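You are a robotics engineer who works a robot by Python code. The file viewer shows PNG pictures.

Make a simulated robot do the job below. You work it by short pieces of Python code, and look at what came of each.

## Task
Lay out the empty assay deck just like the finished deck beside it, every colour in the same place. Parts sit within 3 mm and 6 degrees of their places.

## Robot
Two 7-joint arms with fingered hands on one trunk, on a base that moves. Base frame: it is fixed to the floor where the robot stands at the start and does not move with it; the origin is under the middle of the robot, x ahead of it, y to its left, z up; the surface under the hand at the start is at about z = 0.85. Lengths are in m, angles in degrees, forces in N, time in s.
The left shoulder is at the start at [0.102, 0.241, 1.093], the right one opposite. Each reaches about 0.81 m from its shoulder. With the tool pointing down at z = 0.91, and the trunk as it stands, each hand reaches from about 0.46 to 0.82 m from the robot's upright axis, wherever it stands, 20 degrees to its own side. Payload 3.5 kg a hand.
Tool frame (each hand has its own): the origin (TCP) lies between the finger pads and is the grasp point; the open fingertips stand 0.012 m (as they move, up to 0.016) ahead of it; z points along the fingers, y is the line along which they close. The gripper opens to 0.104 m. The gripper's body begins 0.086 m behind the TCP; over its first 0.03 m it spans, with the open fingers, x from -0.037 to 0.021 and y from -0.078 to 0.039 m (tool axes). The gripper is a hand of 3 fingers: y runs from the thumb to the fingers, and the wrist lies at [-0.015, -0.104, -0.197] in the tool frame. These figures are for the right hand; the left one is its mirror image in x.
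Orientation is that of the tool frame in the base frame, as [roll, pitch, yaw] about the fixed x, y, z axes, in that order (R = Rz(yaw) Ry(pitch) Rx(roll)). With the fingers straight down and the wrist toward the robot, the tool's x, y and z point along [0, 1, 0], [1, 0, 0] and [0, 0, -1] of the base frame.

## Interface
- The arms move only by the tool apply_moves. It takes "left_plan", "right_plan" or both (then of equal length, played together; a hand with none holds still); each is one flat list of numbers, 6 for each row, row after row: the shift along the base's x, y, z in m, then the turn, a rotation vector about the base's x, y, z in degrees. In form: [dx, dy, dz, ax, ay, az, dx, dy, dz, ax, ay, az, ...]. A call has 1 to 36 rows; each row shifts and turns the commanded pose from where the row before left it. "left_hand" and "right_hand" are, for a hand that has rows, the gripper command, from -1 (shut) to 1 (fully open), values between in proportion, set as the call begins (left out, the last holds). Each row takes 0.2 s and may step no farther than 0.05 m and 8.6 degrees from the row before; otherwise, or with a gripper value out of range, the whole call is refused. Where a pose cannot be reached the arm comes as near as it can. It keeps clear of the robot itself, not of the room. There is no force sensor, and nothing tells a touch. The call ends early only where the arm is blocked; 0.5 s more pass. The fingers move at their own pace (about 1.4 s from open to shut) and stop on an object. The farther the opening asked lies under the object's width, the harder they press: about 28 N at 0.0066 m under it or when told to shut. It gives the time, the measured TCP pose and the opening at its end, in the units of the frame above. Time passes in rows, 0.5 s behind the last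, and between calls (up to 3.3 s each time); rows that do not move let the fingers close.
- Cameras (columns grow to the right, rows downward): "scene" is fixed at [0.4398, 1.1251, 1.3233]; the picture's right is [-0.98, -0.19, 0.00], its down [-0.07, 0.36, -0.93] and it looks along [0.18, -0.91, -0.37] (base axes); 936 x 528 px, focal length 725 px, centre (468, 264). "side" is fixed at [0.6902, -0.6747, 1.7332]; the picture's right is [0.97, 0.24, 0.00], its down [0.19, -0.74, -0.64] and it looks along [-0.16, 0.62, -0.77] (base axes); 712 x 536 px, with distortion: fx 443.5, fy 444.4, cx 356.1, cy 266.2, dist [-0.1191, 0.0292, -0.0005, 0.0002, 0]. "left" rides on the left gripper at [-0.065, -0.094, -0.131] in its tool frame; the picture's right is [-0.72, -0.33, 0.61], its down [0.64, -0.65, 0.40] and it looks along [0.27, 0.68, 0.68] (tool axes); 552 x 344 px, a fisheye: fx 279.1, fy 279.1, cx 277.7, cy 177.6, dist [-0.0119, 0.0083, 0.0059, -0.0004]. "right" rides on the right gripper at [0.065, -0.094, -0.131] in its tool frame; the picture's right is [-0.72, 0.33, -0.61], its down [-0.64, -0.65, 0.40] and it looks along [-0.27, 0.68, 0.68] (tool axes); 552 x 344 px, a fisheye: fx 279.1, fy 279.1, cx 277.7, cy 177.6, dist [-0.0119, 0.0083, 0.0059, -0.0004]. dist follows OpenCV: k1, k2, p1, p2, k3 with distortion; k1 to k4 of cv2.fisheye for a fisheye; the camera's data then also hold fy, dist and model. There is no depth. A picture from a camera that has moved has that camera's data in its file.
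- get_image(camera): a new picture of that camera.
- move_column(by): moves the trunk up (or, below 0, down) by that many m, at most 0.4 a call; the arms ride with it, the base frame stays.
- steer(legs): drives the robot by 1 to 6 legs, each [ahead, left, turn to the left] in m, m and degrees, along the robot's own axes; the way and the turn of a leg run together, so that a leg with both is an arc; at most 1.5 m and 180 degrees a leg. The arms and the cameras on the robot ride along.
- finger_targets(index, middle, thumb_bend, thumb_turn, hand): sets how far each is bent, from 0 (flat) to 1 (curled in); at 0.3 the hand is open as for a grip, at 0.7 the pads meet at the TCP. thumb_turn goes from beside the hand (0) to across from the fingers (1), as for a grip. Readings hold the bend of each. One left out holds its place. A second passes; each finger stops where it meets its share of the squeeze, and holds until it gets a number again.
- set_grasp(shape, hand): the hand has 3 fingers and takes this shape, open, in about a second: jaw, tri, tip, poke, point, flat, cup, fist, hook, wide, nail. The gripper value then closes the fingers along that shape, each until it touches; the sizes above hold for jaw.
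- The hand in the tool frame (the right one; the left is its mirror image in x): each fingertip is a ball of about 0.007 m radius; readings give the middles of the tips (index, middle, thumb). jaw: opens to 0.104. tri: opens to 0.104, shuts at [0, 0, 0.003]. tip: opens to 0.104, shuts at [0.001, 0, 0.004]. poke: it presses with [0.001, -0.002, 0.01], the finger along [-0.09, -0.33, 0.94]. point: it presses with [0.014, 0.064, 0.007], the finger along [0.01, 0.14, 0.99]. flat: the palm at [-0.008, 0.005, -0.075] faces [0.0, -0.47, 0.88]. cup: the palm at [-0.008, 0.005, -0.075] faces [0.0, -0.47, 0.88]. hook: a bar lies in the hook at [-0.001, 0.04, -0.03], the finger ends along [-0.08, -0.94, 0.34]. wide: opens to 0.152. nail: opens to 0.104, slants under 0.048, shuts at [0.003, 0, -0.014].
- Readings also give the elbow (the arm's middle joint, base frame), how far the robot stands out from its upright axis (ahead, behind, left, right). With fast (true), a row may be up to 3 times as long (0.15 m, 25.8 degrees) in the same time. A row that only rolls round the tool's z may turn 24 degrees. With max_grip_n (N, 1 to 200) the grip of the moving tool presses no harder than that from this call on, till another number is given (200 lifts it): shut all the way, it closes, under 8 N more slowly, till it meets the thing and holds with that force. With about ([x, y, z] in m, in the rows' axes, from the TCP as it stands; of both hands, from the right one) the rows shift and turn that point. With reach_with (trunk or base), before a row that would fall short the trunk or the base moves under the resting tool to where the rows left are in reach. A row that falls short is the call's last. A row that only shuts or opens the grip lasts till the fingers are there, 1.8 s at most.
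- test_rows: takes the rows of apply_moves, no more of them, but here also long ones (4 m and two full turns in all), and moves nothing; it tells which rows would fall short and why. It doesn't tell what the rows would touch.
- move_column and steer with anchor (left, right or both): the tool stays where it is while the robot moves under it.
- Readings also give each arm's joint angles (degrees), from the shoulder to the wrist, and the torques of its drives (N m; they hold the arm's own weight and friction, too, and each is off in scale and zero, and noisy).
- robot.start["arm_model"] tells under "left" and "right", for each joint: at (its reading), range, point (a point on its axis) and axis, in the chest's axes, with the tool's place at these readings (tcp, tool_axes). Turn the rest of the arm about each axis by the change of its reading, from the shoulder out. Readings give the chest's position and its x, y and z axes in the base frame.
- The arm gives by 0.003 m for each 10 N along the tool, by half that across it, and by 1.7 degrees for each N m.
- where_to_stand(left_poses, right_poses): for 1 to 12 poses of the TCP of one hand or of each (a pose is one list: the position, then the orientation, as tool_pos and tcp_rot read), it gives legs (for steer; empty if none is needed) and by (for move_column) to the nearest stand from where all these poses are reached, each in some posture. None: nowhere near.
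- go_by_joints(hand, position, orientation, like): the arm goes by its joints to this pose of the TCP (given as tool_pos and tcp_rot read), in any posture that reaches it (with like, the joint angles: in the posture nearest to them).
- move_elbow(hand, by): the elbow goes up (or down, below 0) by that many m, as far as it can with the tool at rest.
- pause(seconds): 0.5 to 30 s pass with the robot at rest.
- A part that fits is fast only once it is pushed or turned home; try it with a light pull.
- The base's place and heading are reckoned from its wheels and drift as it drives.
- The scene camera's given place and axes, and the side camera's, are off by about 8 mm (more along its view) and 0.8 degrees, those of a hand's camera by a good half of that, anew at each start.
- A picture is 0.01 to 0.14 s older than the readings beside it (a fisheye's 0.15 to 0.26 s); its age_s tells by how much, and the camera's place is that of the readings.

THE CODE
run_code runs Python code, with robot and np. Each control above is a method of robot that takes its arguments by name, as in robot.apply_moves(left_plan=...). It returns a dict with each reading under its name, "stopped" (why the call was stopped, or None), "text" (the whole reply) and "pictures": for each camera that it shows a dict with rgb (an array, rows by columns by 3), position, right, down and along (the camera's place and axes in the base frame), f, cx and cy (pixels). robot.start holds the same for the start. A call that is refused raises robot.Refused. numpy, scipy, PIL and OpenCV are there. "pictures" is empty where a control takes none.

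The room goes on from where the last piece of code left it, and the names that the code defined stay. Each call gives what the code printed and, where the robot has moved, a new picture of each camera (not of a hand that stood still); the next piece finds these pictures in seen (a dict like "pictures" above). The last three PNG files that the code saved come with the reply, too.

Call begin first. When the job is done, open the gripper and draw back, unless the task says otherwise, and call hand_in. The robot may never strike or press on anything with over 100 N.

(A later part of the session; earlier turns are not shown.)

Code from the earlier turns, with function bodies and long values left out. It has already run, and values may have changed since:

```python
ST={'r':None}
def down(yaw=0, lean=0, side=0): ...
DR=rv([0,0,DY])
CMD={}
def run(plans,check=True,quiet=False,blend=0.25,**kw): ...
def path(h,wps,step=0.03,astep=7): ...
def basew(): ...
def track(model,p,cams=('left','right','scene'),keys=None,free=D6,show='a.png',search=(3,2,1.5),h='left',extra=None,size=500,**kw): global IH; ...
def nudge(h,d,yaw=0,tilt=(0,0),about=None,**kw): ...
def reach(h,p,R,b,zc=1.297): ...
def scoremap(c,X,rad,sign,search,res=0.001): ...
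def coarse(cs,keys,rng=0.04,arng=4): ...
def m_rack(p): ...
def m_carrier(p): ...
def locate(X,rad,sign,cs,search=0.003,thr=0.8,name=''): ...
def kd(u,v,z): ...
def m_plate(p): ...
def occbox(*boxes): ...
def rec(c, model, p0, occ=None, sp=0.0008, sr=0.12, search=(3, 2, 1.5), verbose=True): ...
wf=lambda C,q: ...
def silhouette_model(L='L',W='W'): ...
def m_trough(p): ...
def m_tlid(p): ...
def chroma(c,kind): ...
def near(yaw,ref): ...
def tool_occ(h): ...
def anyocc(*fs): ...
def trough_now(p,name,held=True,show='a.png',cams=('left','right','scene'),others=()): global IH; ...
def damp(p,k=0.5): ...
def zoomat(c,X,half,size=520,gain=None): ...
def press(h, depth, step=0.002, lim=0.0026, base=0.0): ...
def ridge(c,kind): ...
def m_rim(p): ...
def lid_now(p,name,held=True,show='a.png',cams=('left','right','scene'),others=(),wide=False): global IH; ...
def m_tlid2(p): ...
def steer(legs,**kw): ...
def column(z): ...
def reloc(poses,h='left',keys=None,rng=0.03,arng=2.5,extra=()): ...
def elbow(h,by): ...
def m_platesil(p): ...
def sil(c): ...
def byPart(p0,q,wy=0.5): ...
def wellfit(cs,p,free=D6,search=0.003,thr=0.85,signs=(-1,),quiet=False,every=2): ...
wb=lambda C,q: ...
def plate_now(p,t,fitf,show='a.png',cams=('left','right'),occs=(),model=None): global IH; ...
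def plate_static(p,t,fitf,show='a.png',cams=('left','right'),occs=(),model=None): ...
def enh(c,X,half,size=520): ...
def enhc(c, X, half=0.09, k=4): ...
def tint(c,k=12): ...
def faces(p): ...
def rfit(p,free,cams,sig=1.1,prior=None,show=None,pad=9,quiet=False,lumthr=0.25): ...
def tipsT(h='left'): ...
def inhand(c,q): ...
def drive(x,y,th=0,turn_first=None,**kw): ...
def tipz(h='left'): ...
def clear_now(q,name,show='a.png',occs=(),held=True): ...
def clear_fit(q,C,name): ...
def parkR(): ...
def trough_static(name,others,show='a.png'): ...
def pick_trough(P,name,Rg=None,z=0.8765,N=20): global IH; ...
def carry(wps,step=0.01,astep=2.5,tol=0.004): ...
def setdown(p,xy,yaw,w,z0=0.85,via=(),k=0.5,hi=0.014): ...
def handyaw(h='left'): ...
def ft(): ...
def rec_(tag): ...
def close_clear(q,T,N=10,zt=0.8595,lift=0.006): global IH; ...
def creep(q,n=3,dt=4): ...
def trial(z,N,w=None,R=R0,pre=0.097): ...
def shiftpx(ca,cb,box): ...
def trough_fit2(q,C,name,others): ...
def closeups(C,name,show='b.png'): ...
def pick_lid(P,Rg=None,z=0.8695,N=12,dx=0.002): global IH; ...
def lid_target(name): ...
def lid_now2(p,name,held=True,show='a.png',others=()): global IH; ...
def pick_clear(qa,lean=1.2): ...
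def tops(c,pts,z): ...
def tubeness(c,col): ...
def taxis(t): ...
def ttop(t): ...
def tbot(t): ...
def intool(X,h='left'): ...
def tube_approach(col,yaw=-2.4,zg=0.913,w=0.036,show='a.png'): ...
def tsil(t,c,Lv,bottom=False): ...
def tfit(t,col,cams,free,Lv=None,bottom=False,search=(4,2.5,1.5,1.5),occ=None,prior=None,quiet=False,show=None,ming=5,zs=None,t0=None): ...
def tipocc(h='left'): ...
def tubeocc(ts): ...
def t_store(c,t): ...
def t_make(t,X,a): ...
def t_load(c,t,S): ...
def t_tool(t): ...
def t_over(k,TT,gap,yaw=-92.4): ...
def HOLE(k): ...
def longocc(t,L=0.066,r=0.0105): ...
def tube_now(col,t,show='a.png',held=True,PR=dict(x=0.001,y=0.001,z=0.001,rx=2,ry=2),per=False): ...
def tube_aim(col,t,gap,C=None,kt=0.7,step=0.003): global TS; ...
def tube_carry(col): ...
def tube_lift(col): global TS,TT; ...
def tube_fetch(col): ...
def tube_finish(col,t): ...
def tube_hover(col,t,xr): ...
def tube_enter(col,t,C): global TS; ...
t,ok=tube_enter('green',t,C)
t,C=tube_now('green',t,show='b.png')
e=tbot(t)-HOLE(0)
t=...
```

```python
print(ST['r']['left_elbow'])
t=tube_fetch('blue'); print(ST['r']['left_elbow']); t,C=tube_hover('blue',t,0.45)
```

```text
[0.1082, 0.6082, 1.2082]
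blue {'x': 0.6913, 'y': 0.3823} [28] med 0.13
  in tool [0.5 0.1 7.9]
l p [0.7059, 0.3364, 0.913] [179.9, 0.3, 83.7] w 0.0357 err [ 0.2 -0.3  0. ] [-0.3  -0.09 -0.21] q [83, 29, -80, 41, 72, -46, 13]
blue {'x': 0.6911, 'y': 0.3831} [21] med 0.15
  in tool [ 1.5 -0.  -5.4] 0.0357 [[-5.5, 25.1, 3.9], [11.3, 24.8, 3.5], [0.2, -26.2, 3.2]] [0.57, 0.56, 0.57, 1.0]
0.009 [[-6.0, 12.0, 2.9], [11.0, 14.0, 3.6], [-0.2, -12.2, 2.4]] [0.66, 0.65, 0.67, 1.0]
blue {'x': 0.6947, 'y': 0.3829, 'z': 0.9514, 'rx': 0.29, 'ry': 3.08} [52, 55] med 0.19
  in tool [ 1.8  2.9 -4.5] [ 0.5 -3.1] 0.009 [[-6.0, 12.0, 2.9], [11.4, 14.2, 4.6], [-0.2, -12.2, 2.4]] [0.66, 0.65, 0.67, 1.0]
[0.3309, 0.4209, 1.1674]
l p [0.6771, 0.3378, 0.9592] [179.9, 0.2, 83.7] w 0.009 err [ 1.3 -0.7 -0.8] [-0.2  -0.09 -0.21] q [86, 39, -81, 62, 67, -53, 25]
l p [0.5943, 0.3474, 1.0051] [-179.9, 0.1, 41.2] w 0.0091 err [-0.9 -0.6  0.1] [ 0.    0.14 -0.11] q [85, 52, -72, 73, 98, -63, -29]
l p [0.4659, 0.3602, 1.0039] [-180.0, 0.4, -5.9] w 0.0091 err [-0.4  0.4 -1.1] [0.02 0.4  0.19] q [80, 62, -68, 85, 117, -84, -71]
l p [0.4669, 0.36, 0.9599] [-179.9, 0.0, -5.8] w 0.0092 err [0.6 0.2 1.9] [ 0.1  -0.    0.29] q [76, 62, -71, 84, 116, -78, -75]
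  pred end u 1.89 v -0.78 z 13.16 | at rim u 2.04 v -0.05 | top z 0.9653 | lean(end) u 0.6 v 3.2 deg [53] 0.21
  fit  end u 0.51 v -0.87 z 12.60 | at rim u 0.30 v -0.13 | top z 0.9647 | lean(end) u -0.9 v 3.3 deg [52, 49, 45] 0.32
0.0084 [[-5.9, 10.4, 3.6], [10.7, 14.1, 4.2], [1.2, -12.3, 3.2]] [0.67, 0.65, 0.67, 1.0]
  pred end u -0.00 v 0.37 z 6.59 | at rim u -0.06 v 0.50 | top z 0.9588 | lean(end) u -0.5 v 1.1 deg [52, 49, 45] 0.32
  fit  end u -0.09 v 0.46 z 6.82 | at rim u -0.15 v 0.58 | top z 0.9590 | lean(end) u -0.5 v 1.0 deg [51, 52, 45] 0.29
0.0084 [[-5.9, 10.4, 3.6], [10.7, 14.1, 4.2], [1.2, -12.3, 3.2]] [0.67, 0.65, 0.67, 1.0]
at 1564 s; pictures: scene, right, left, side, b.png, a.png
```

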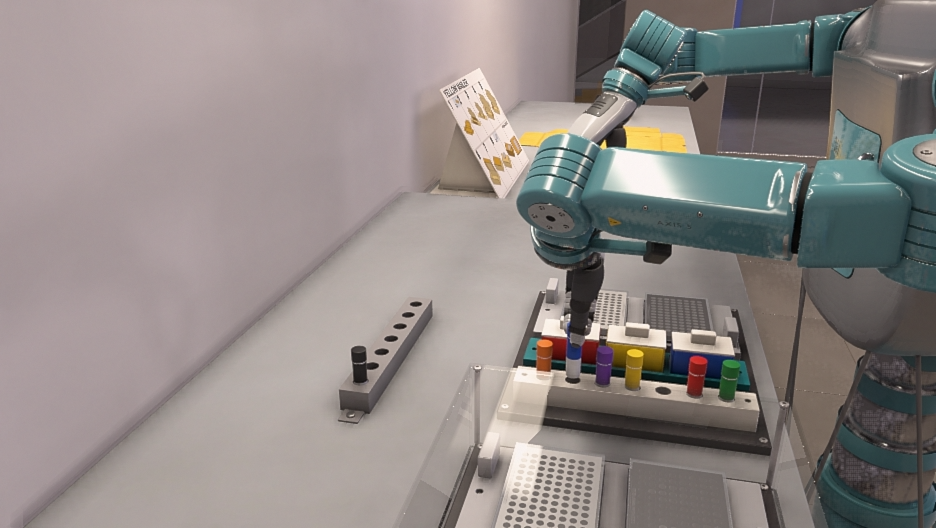

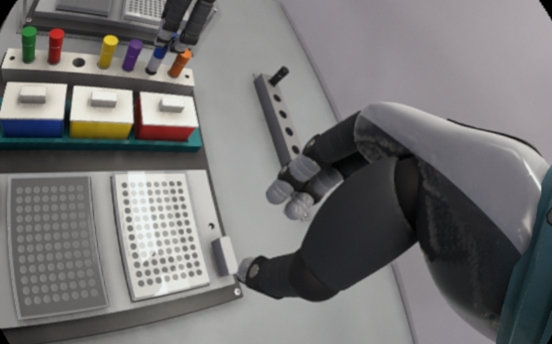

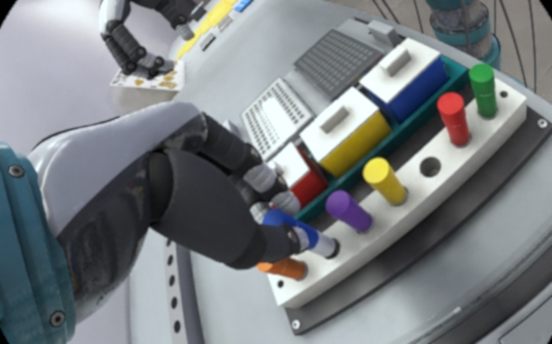

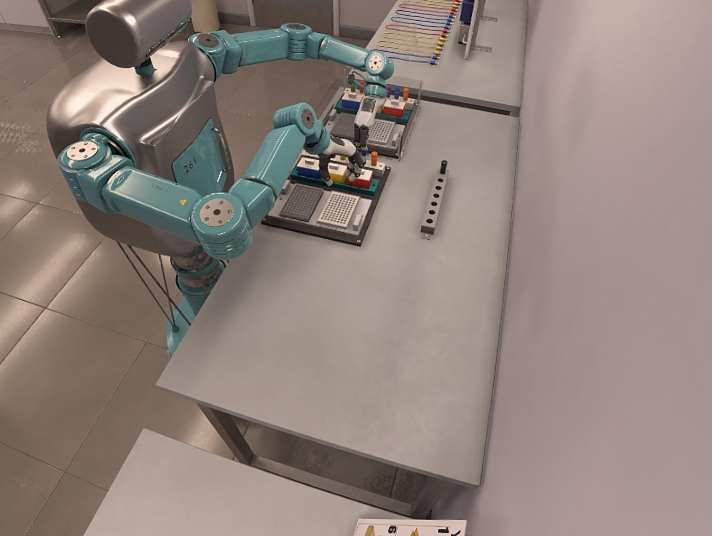

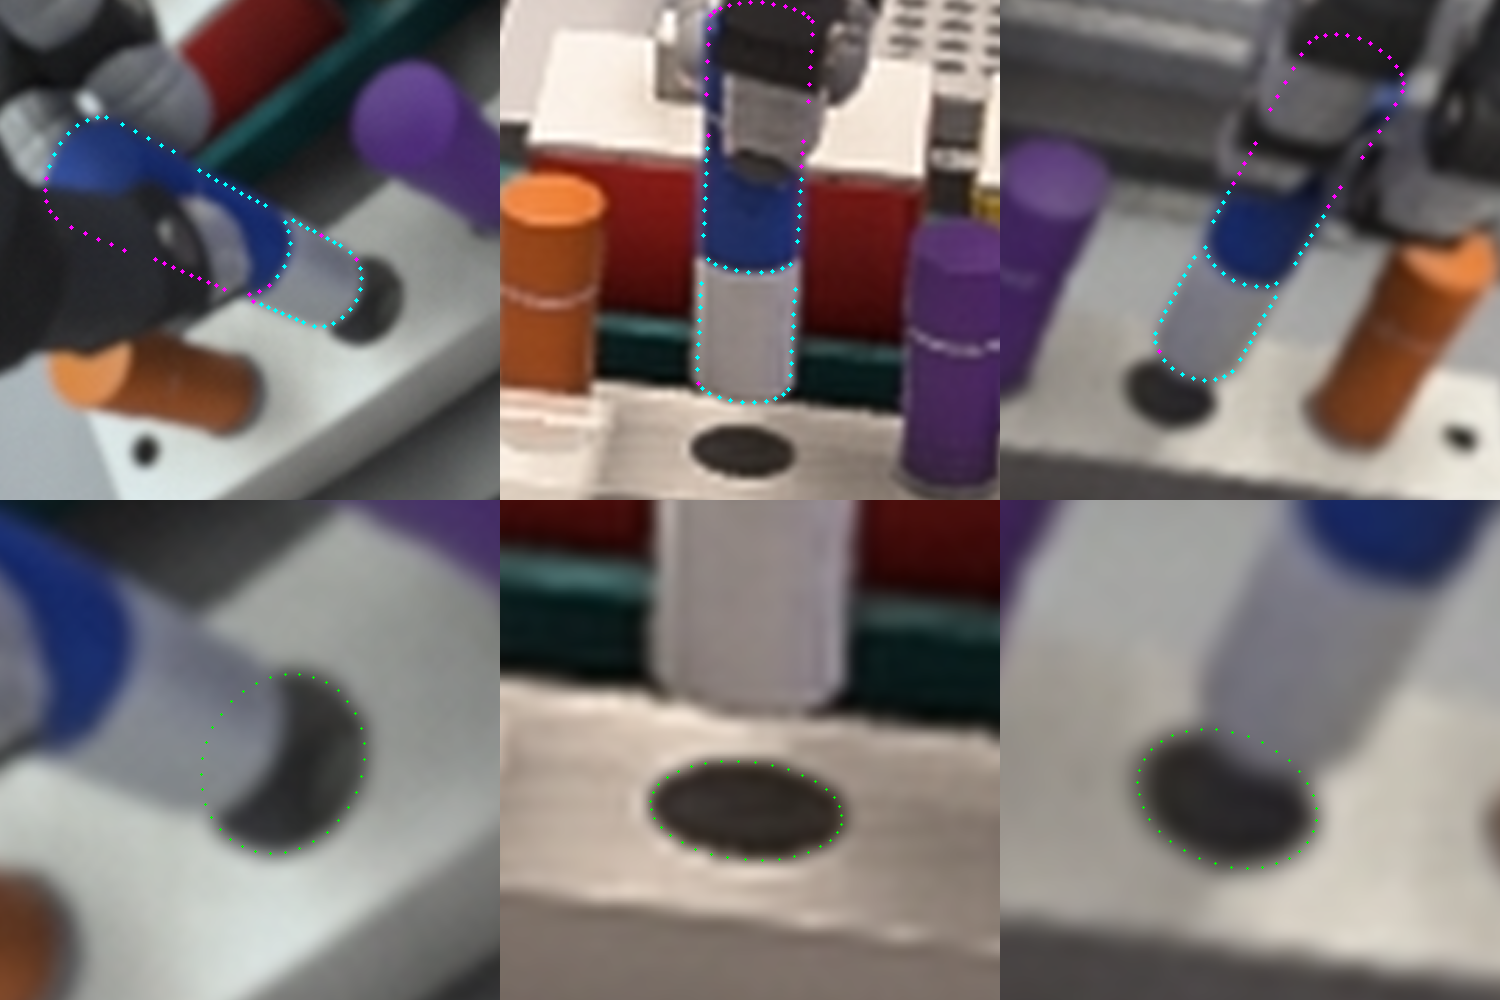

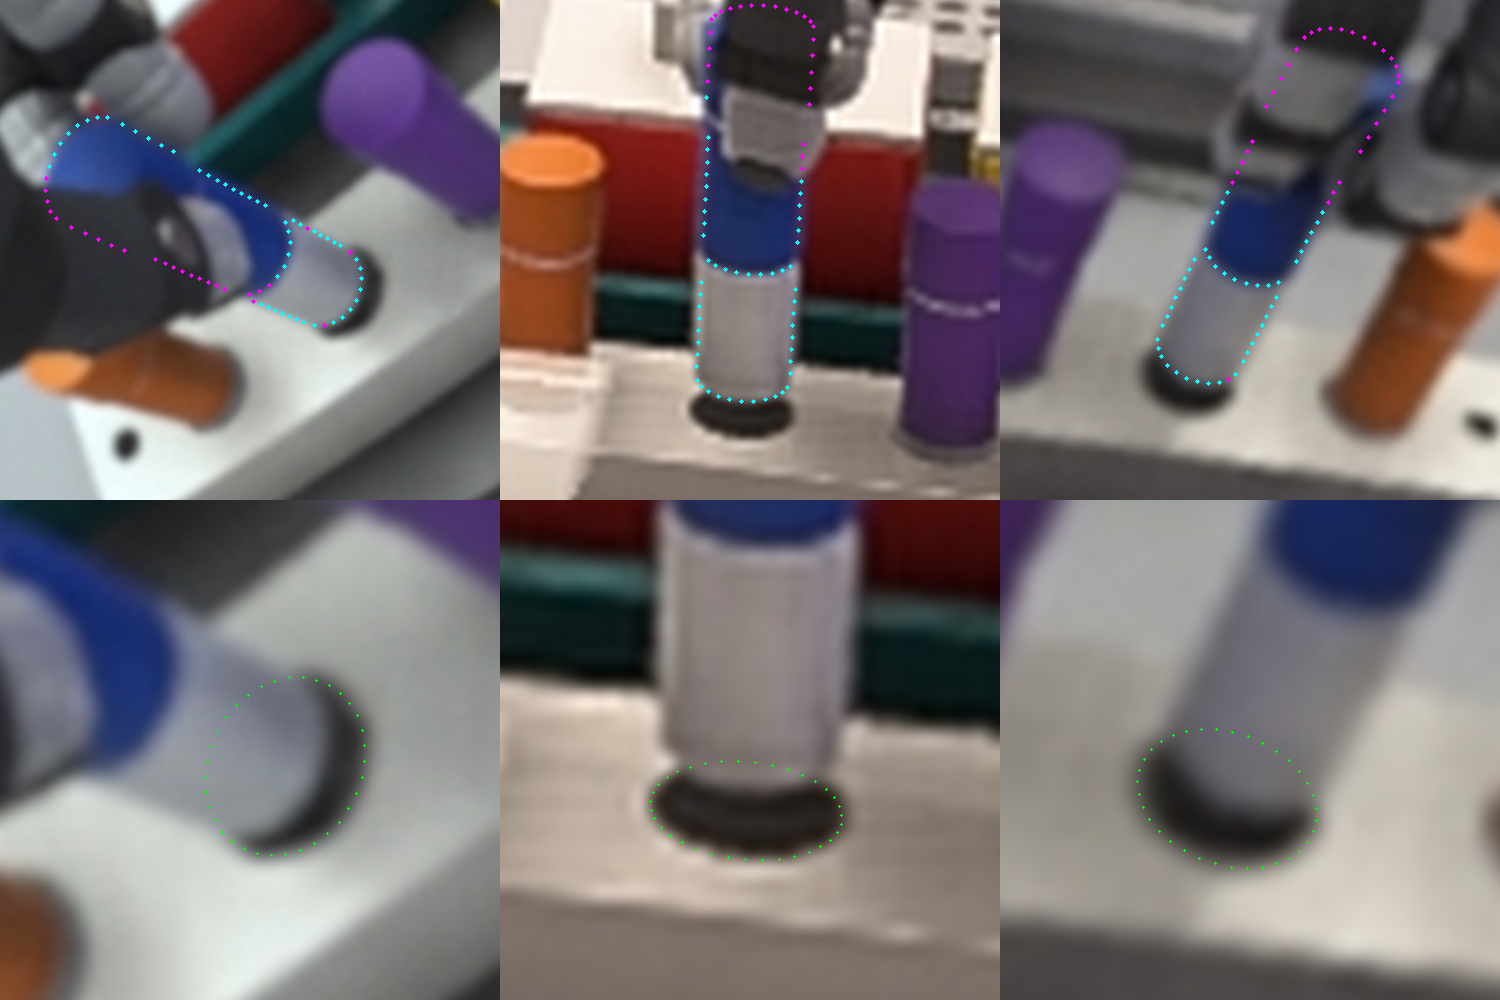

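```python
t,ok=tube_enter('blue',t,C); print(ok)
if ok: t=tube_finish('blue',t)
```

```text
pressed 5.0 of 5.0 mm, lag [np.float64(-0.8), np.float64(-0.0), np.float64(0.4)]
  pred end u 0.01 v 0.20 z -2.21 | at rim u 0.03 v 0.16 | top z 0.9500 | lean(end) u -0.5 v 1.0 deg [51, 52, 45] 0.29
  fit  end u 0.16 v -0.09 z -1.75 | at rim u 0.17 v -0.10 | top z 0.9505 | lean(end) u -0.2 v 0.2 deg [36, 36, 30] 0.22
0.0084 [[-5.9, 10.4, 3.6], [10.7, 14.1, 4.2], [1.2, -12.3, 3.2]] [0.67, 0.65, 0.67, 1.0]
True
  pressed 19.0 of 19.0 mm, lag [np.float64(0.7), np.float64(-0.2), np.float64(0.1), np.float64(-1.0), np.float64(-0.8), np.float64(0.4), np.float64(0.9)]
  pressed 1.0 of 2.0 mm, lag [np.float64(1.8)]
0.0331 [[-6.2, 22.6, 3.3], [10.6, 23.3, 4.1], [0.2, -25.1, 3.2]] [0.58, 0.57, 0.58, 1.0]
  fit  end u -0.26 v 1.61 z -20.03 | at rim u -0.23 v 0.78 | top z 0.9321 | lean(end) u -0.1 v 2.4 deg [41, 41, 41] 0.33
at 1577 s; pictures: scene, left, side, b.png, a.png
```

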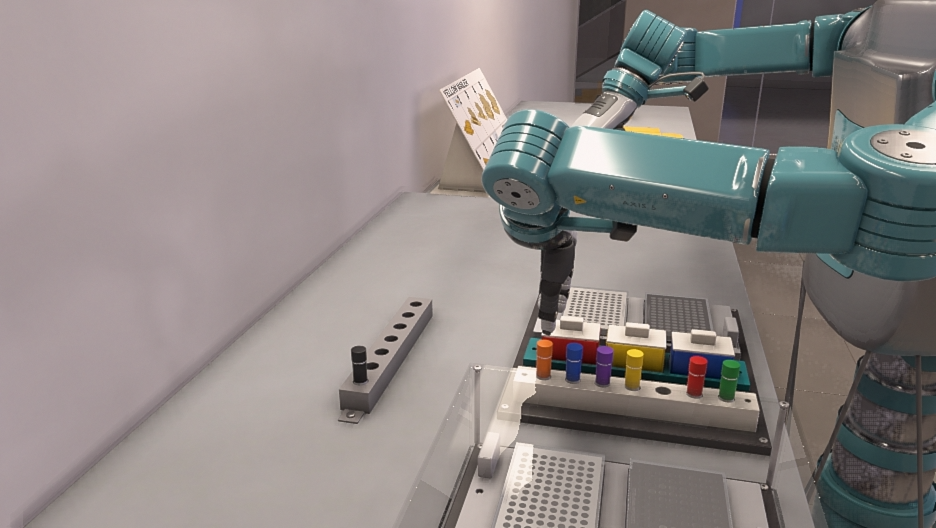

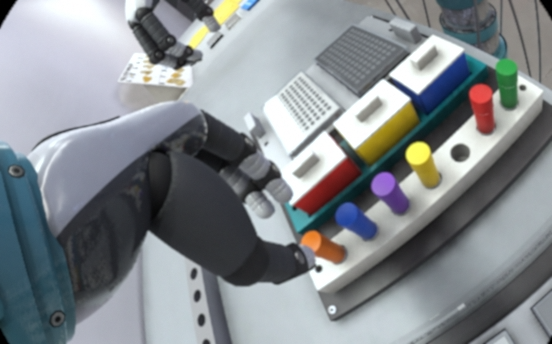

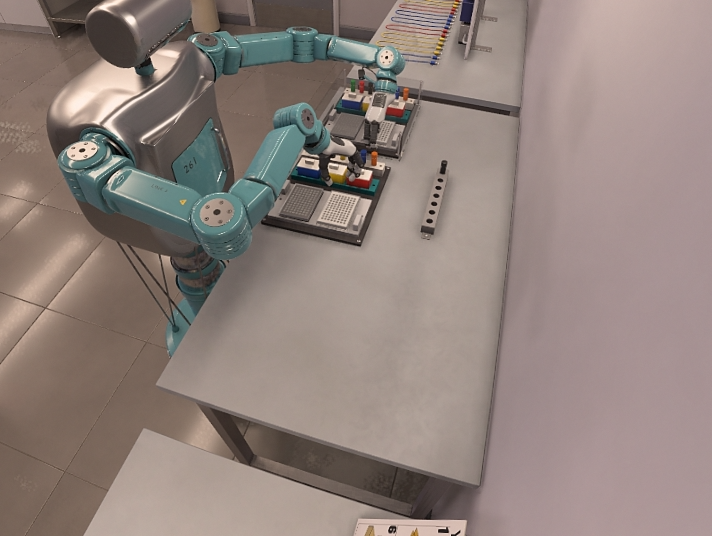

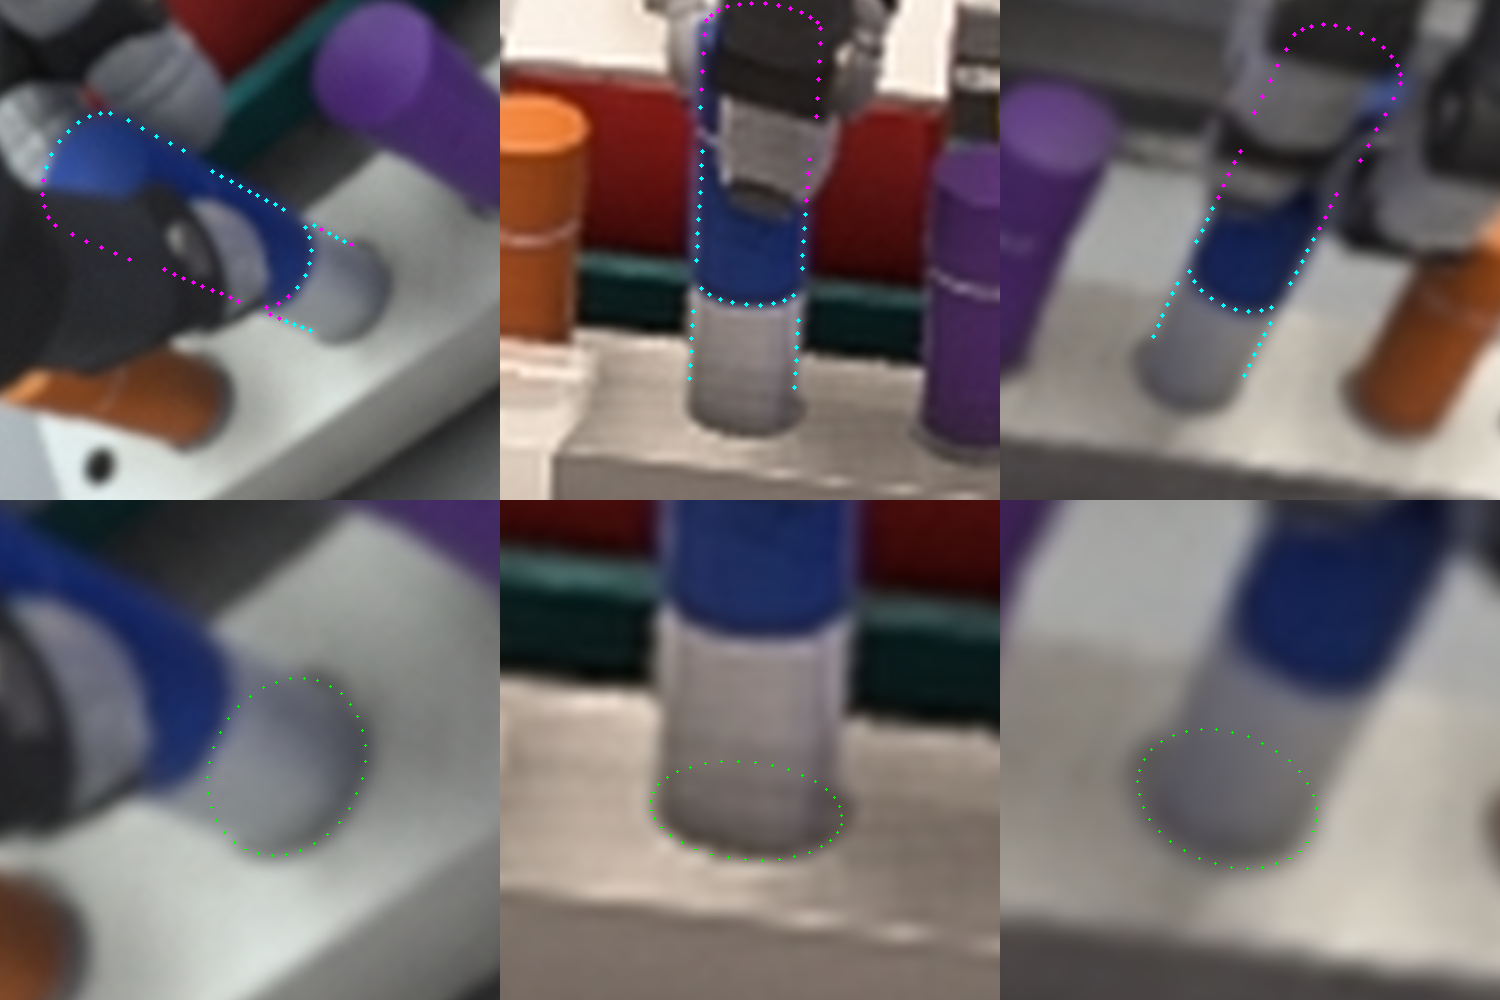

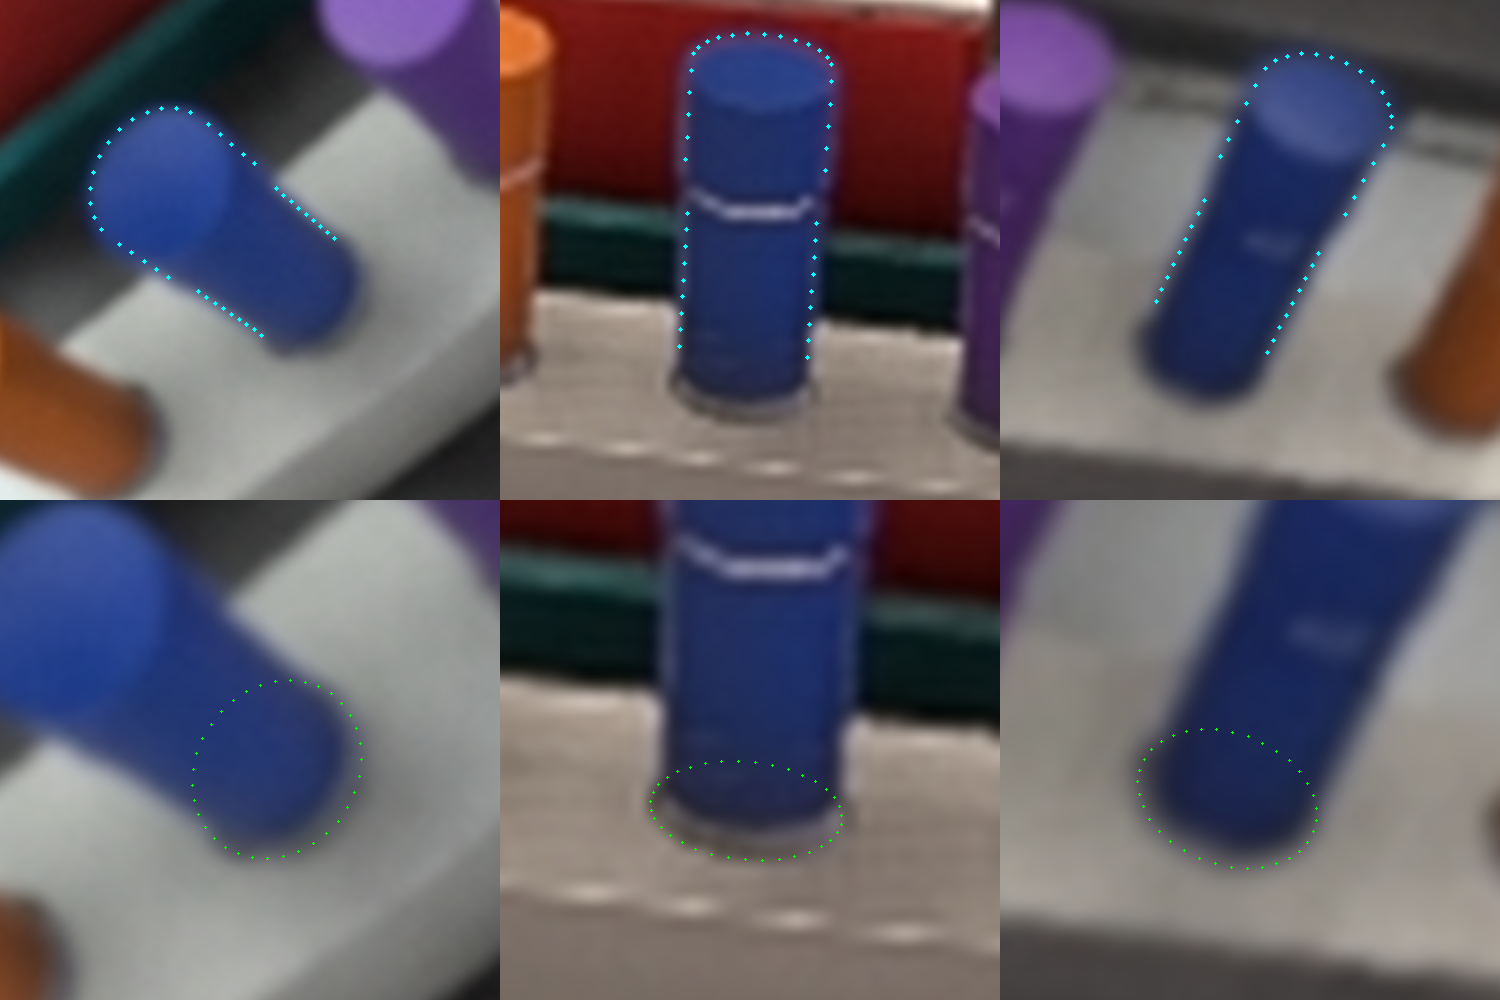

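```python
p0=CMD['left'][0]
run({'left':path('left',[([p0[0],p0[1],0.99],None),([0.58,0.37,0.99],down(-45))],0.03,7)},quiet=True)
f=tube_approach('black',show='b.png'); print(intool(ttop(f)),ST['r']['left_elbow'])
```

```text
black {'x': 0.6936, 'y': 0.418} [27] med 0.09
  in tool [-0.1 -0.1  7.4]
l p [0.7096, 0.3726, 0.9125] [-179.9, -0.1, 84.1] w 0.0351 err [-0.5  0.3 -0.5] [0.1  0.1  0.19] q [84, 29, -82, 35, 79, -45, 5]
black {'x': 0.6926, 'y': 0.4209} [21] med 0.17
  in tool [ 3.4 -0.  -6.1] 0.0351 [[-6.7, 24.6, 4.0], [10.7, 25.1, 4.6], [-0.5, -26.3, 2.7]] [0.55, 0.56, 0.56, 1.0]
[ 0.0034 -0.     -0.0061] [0.3307, 0.413, 1.1536]
at 1585 s; pictures: scene, left, side, b.png
```

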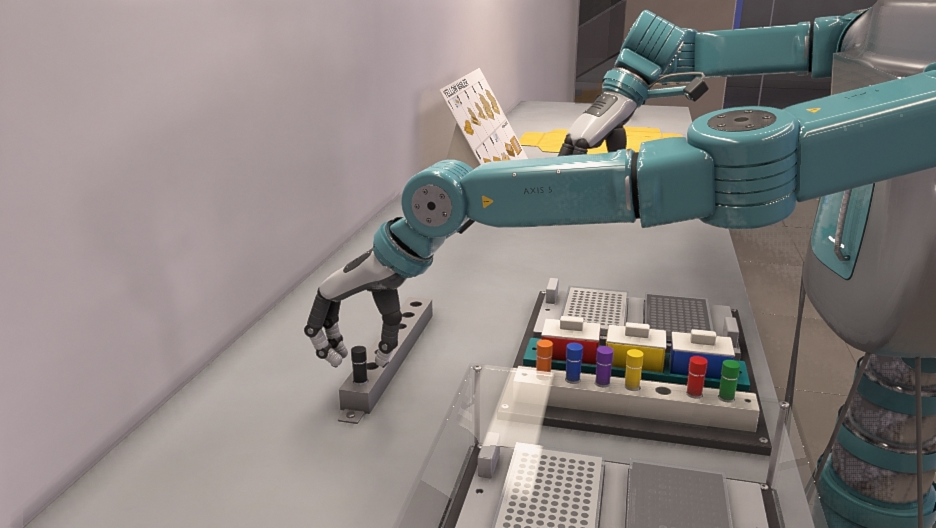

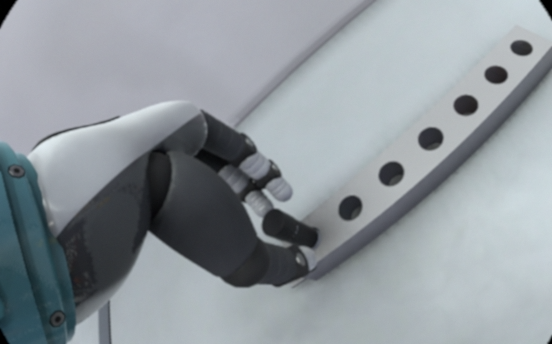

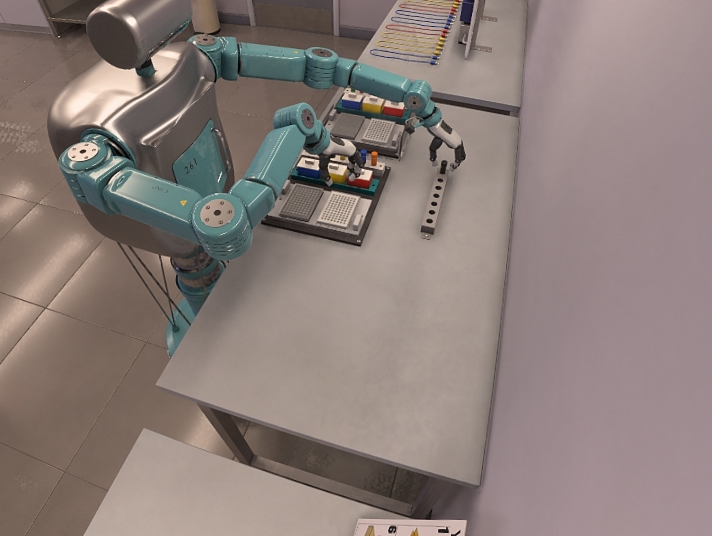

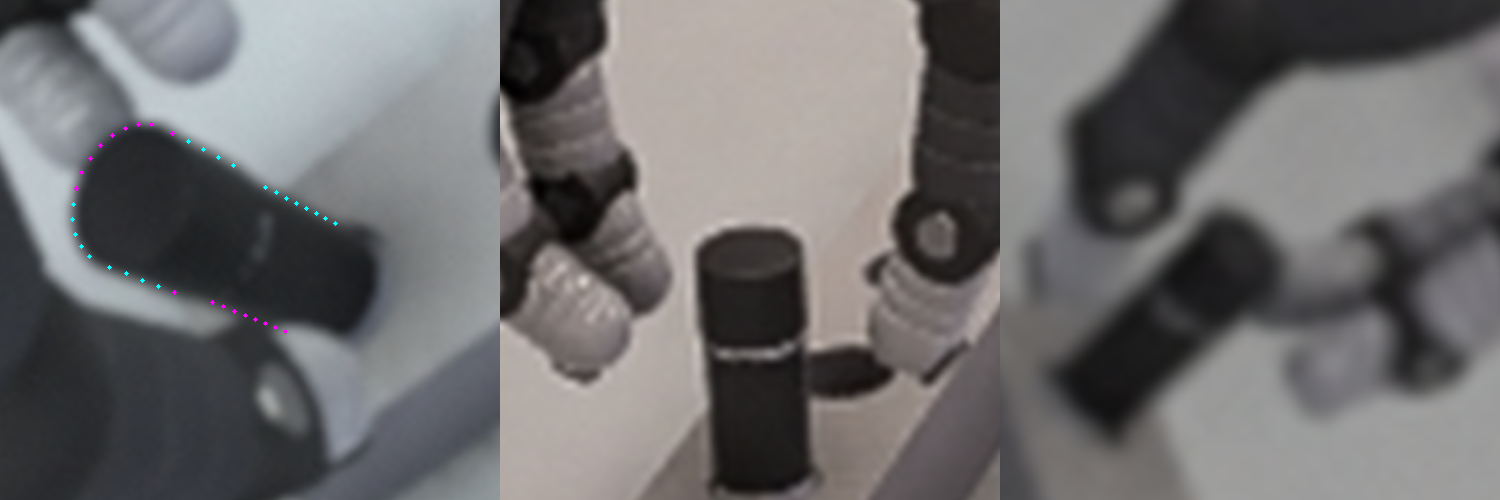

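```python
nudge('left',[0,0.0014,0],quiet=True)
t=tube_lift('black')
```

```text
0.0087 [[-7.4, 8.3, 4.0], [10.9, 10.3, 4.4], [0.1, -14.8, 2.9]] [0.67, 0.68, 0.64, 1.0]
black {'x': 0.692, 'y': 0.4202, 'z': 0.9532, 'rx': -0.14, 'ry': -0.88} [50, 65] med 0.24
  in tool [ 1.3 -1.9 -6.7] [-0.2  0.9] 0.0099 [[-5.5, 8.6, 4.2], [10.9, 10.3, 4.4], [0.1, -14.8, 2.9]] [0.68, 0.68, 0.64, 1.0]
at 1591 s; pictures: scene, left, side, b.png
```

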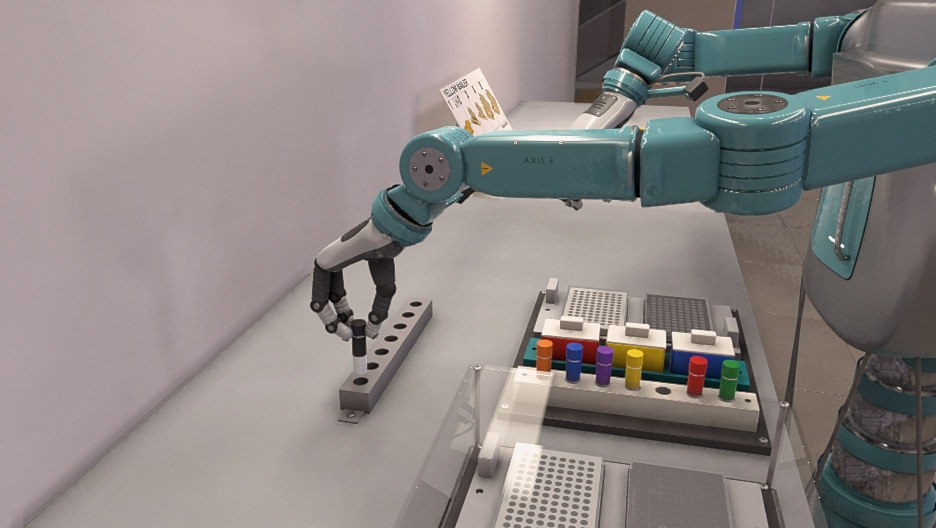

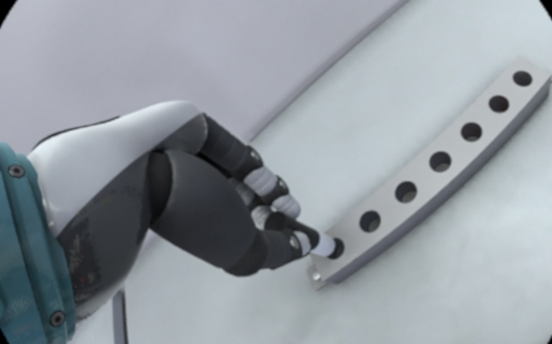

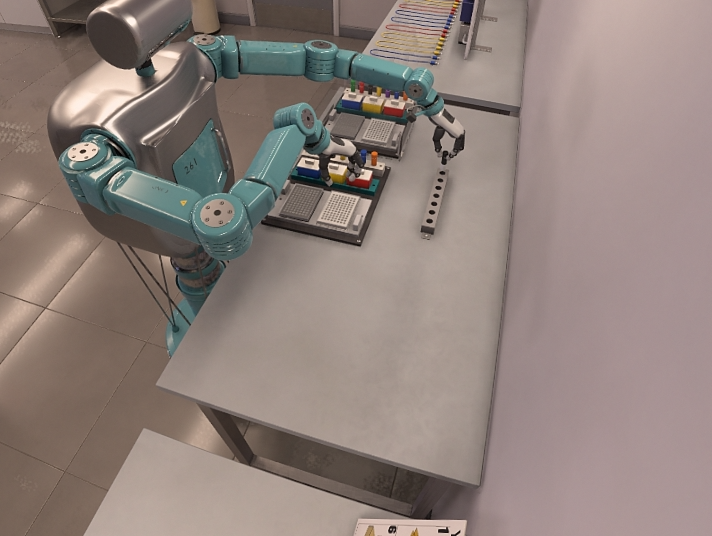

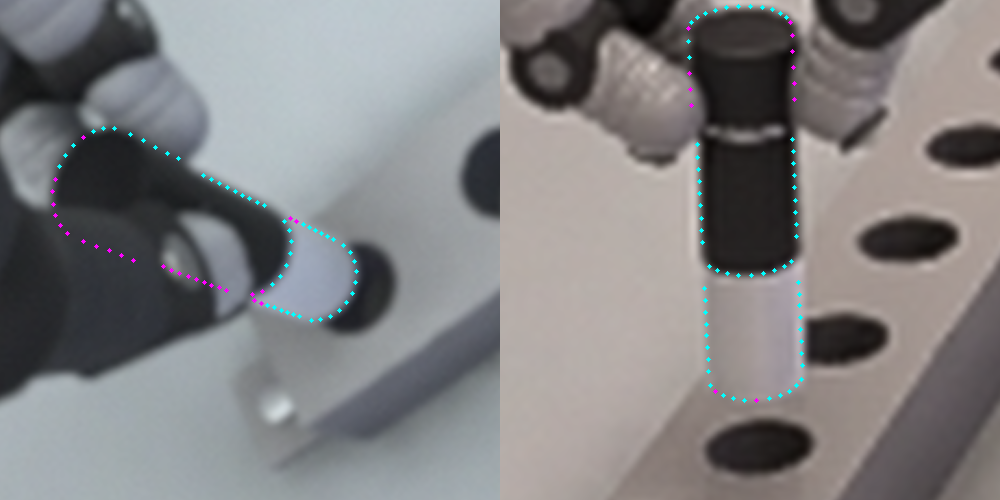

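```python
t,C=tube_hover('black',t,0.385)
```

```text
l p [0.6802, 0.3756, 0.9591] [-179.9, -0.1, 84.1] w 0.0099 err [-0.   0.  -0.9] [0.1  0.1  0.19] q [88, 41, -85, 58, 74, -50, 19]
l p [0.5976, 0.3669, 1.0055] [180.0, 0.0, 41.1] w 0.0099 err [1.1 0.5 0.5] [-0.   -0.   -0.21] q [87, 53, -75, 70, 102, -62, -34]
l p [0.3682, 0.3711, 1.0052] [-179.9, -0.1, -6.4] w 0.01 err [-0.8  1.5  0.2] [ 0.1  -0.1  -0.31] q [77, 81, -70, 110, 121, -76, -68]
l p [0.369, 0.371, 0.9544] [-179.9, 0.0, -6.4] w 0.01 err [ 0.   1.5 -1.4] [ 0.1  -0.   -0.31] q [71, 80, -73, 109, 118, -69, -72]
  pred end u 1.30 v -1.11 z 9.68 | at rim u 1.28 v -1.21 | top z 0.9619 | lean(end) u -0.1 v -0.6 deg [49] 0.19
  fit  end u 1.21 v -0.35 z 9.50 | at rim u 1.15 v -0.20 | top z 0.9617 | lean(end) u -0.3 v 0.9 deg [41, 50, 43] 0.25
0.01 [[-6.9, 8.9, 4.2], [10.9, 10.3, 4.4], [0.1, -14.8, 2.9]] [0.68, 0.68, 0.64, 1.0]
  pred end u 0.54 v 0.25 z 7.86 | at rim u 0.51 v 0.30 | top z 0.9601 | lean(end) u -0.2 v 0.4 deg [41, 50, 43] 0.25
  fit  end u 0.46 v 0.34 z 7.89 | at rim u 0.42 v 0.42 | top z 0.9601 | lean(end) u -0.3 v 0.6 deg [43, 47, 43] 0.22
0.01 [[-6.9, 8.9, 4.2], [10.9, 10.3, 4.4], [0.1, -14.8, 2.9]] [0.68, 0.68, 0.64, 1.0]
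at 1603 s; pictures: scene, right, left, side, b.png, a.png
```

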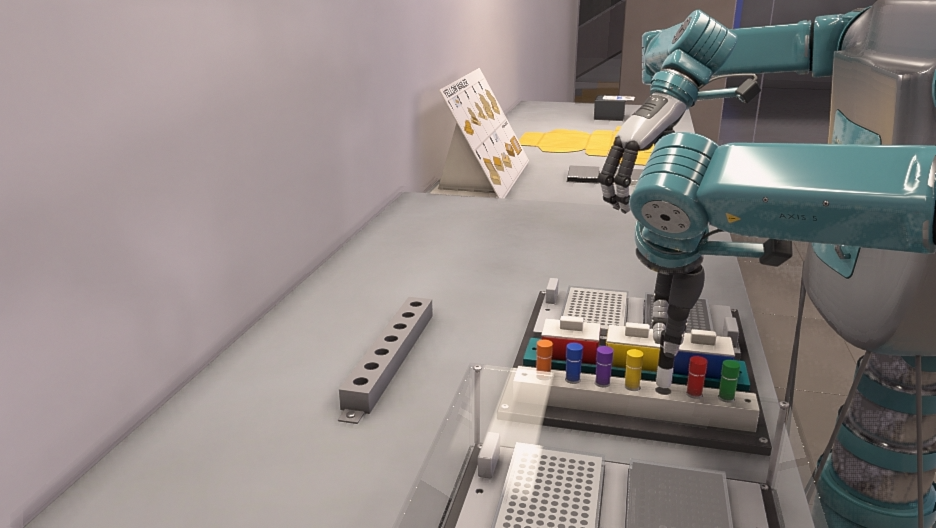

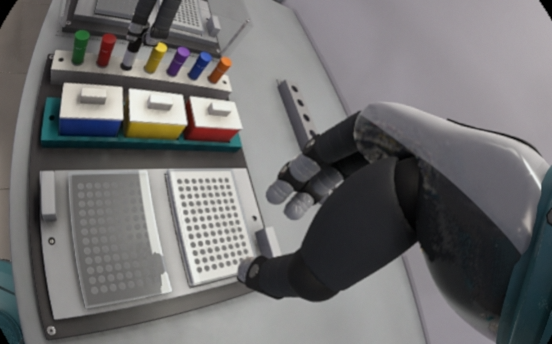

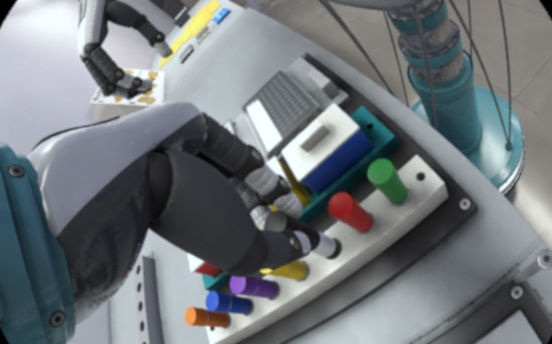

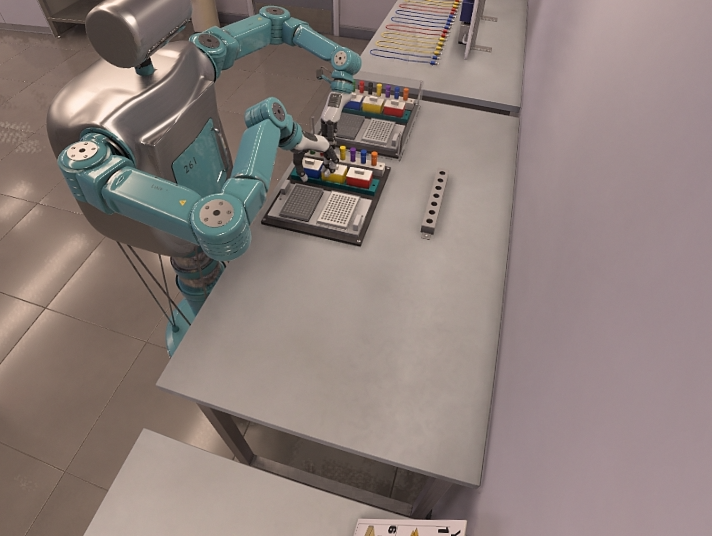

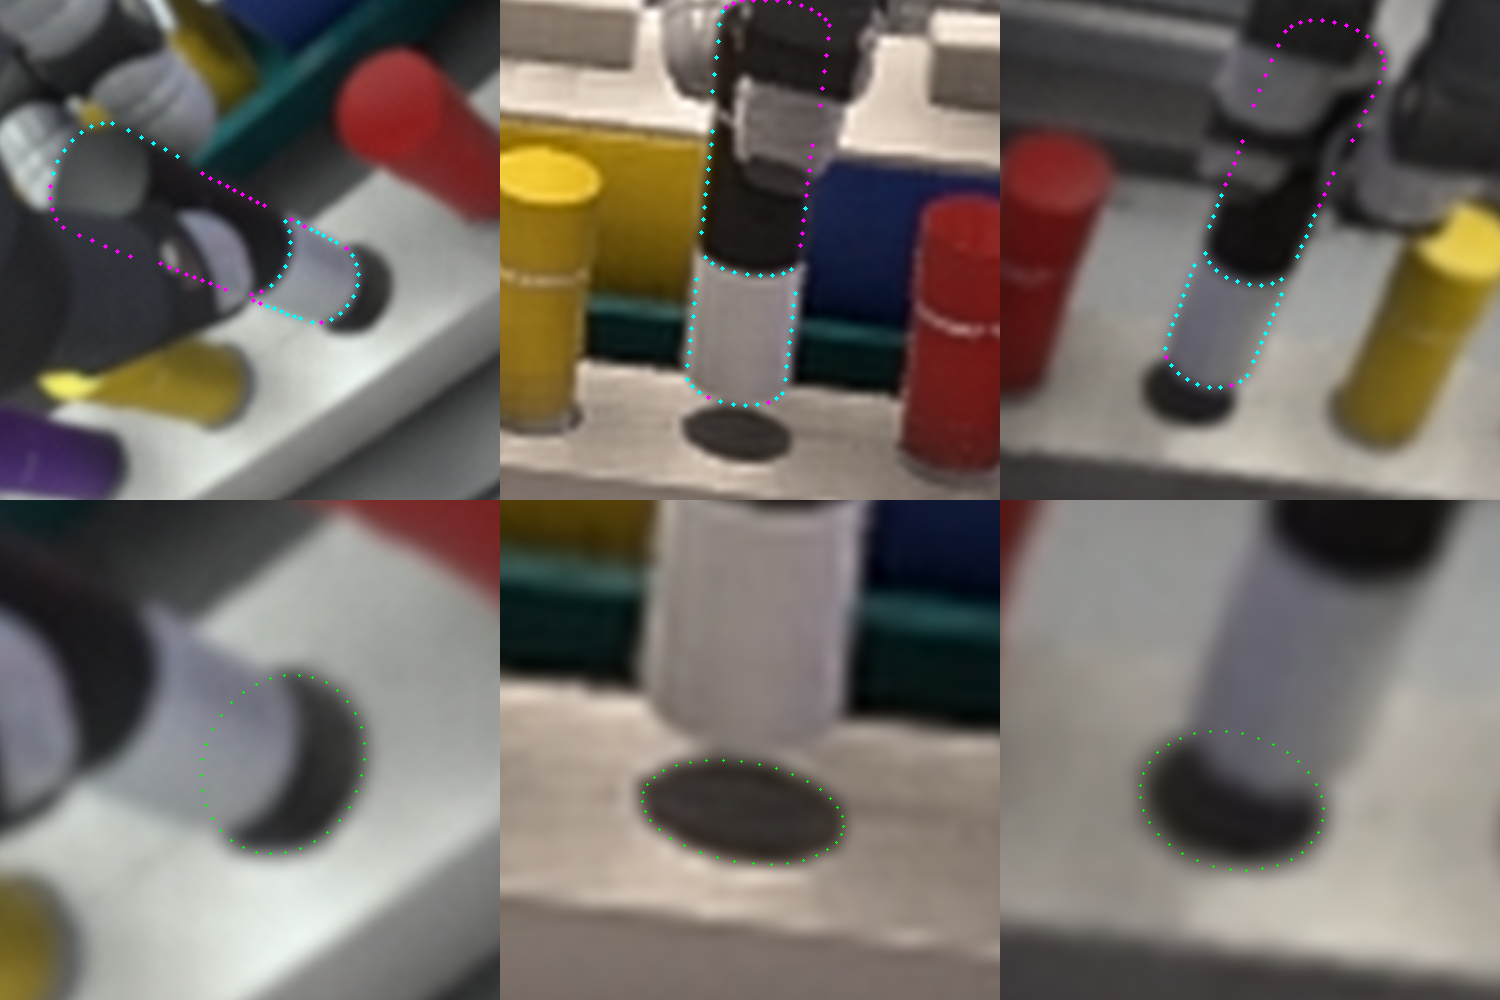

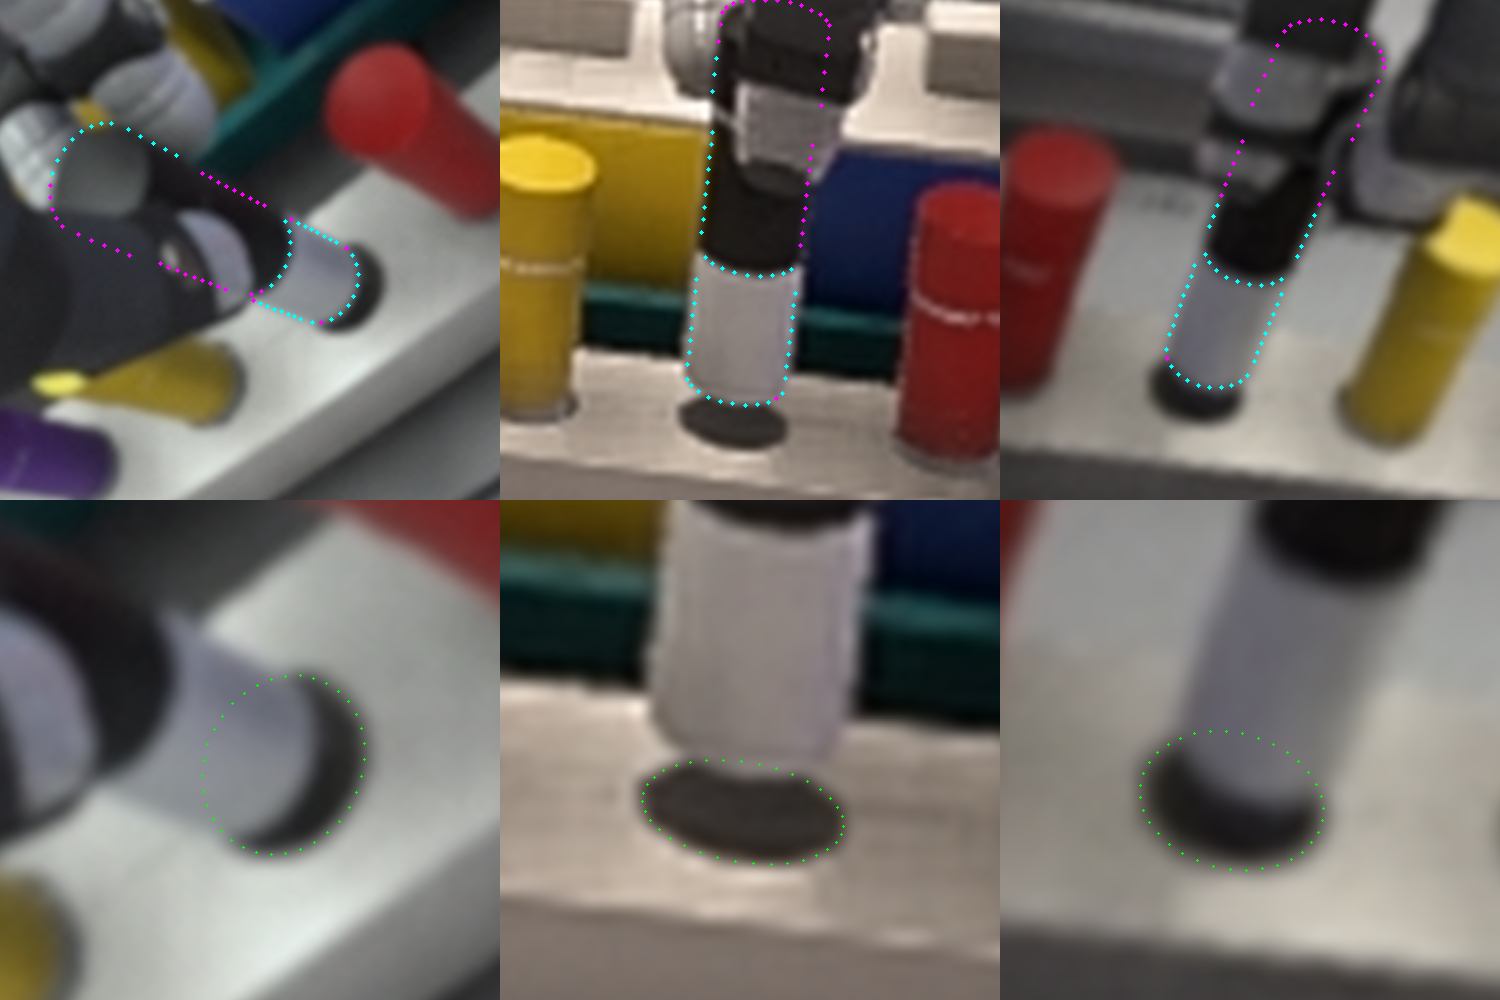

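```python
t,ok=tube_enter('black',t,C); print(ok)
if ok: t=tube_finish('black',t)
```

```text
pressed 3.4 of 5.0 mm, lag [np.float64(0.8), np.float64(2.0)]
  pred end u 0.56 v -0.11 z 0.08 | at rim u 0.56 v -0.11 | top z 0.9523 | lean(end) u -0.2 v 0.6 deg [43, 47, 43] 0.22
  fit  end u 2.86 v -0.78 z 0.84 | at rim u 2.88 v -0.79 | top z 0.9530 | lean(end) u 1.8 v -0.5 deg [29, 36, 24] 0.26
0.0099 [[-6.0, 8.4, 4.1], [10.7, 9.5, 4.0], [-0.1, -14.8, 3.3]] [0.69, 0.68, 0.64, 1.0]
False
at 1606 s; pictures: scene, left, side, b.png
```

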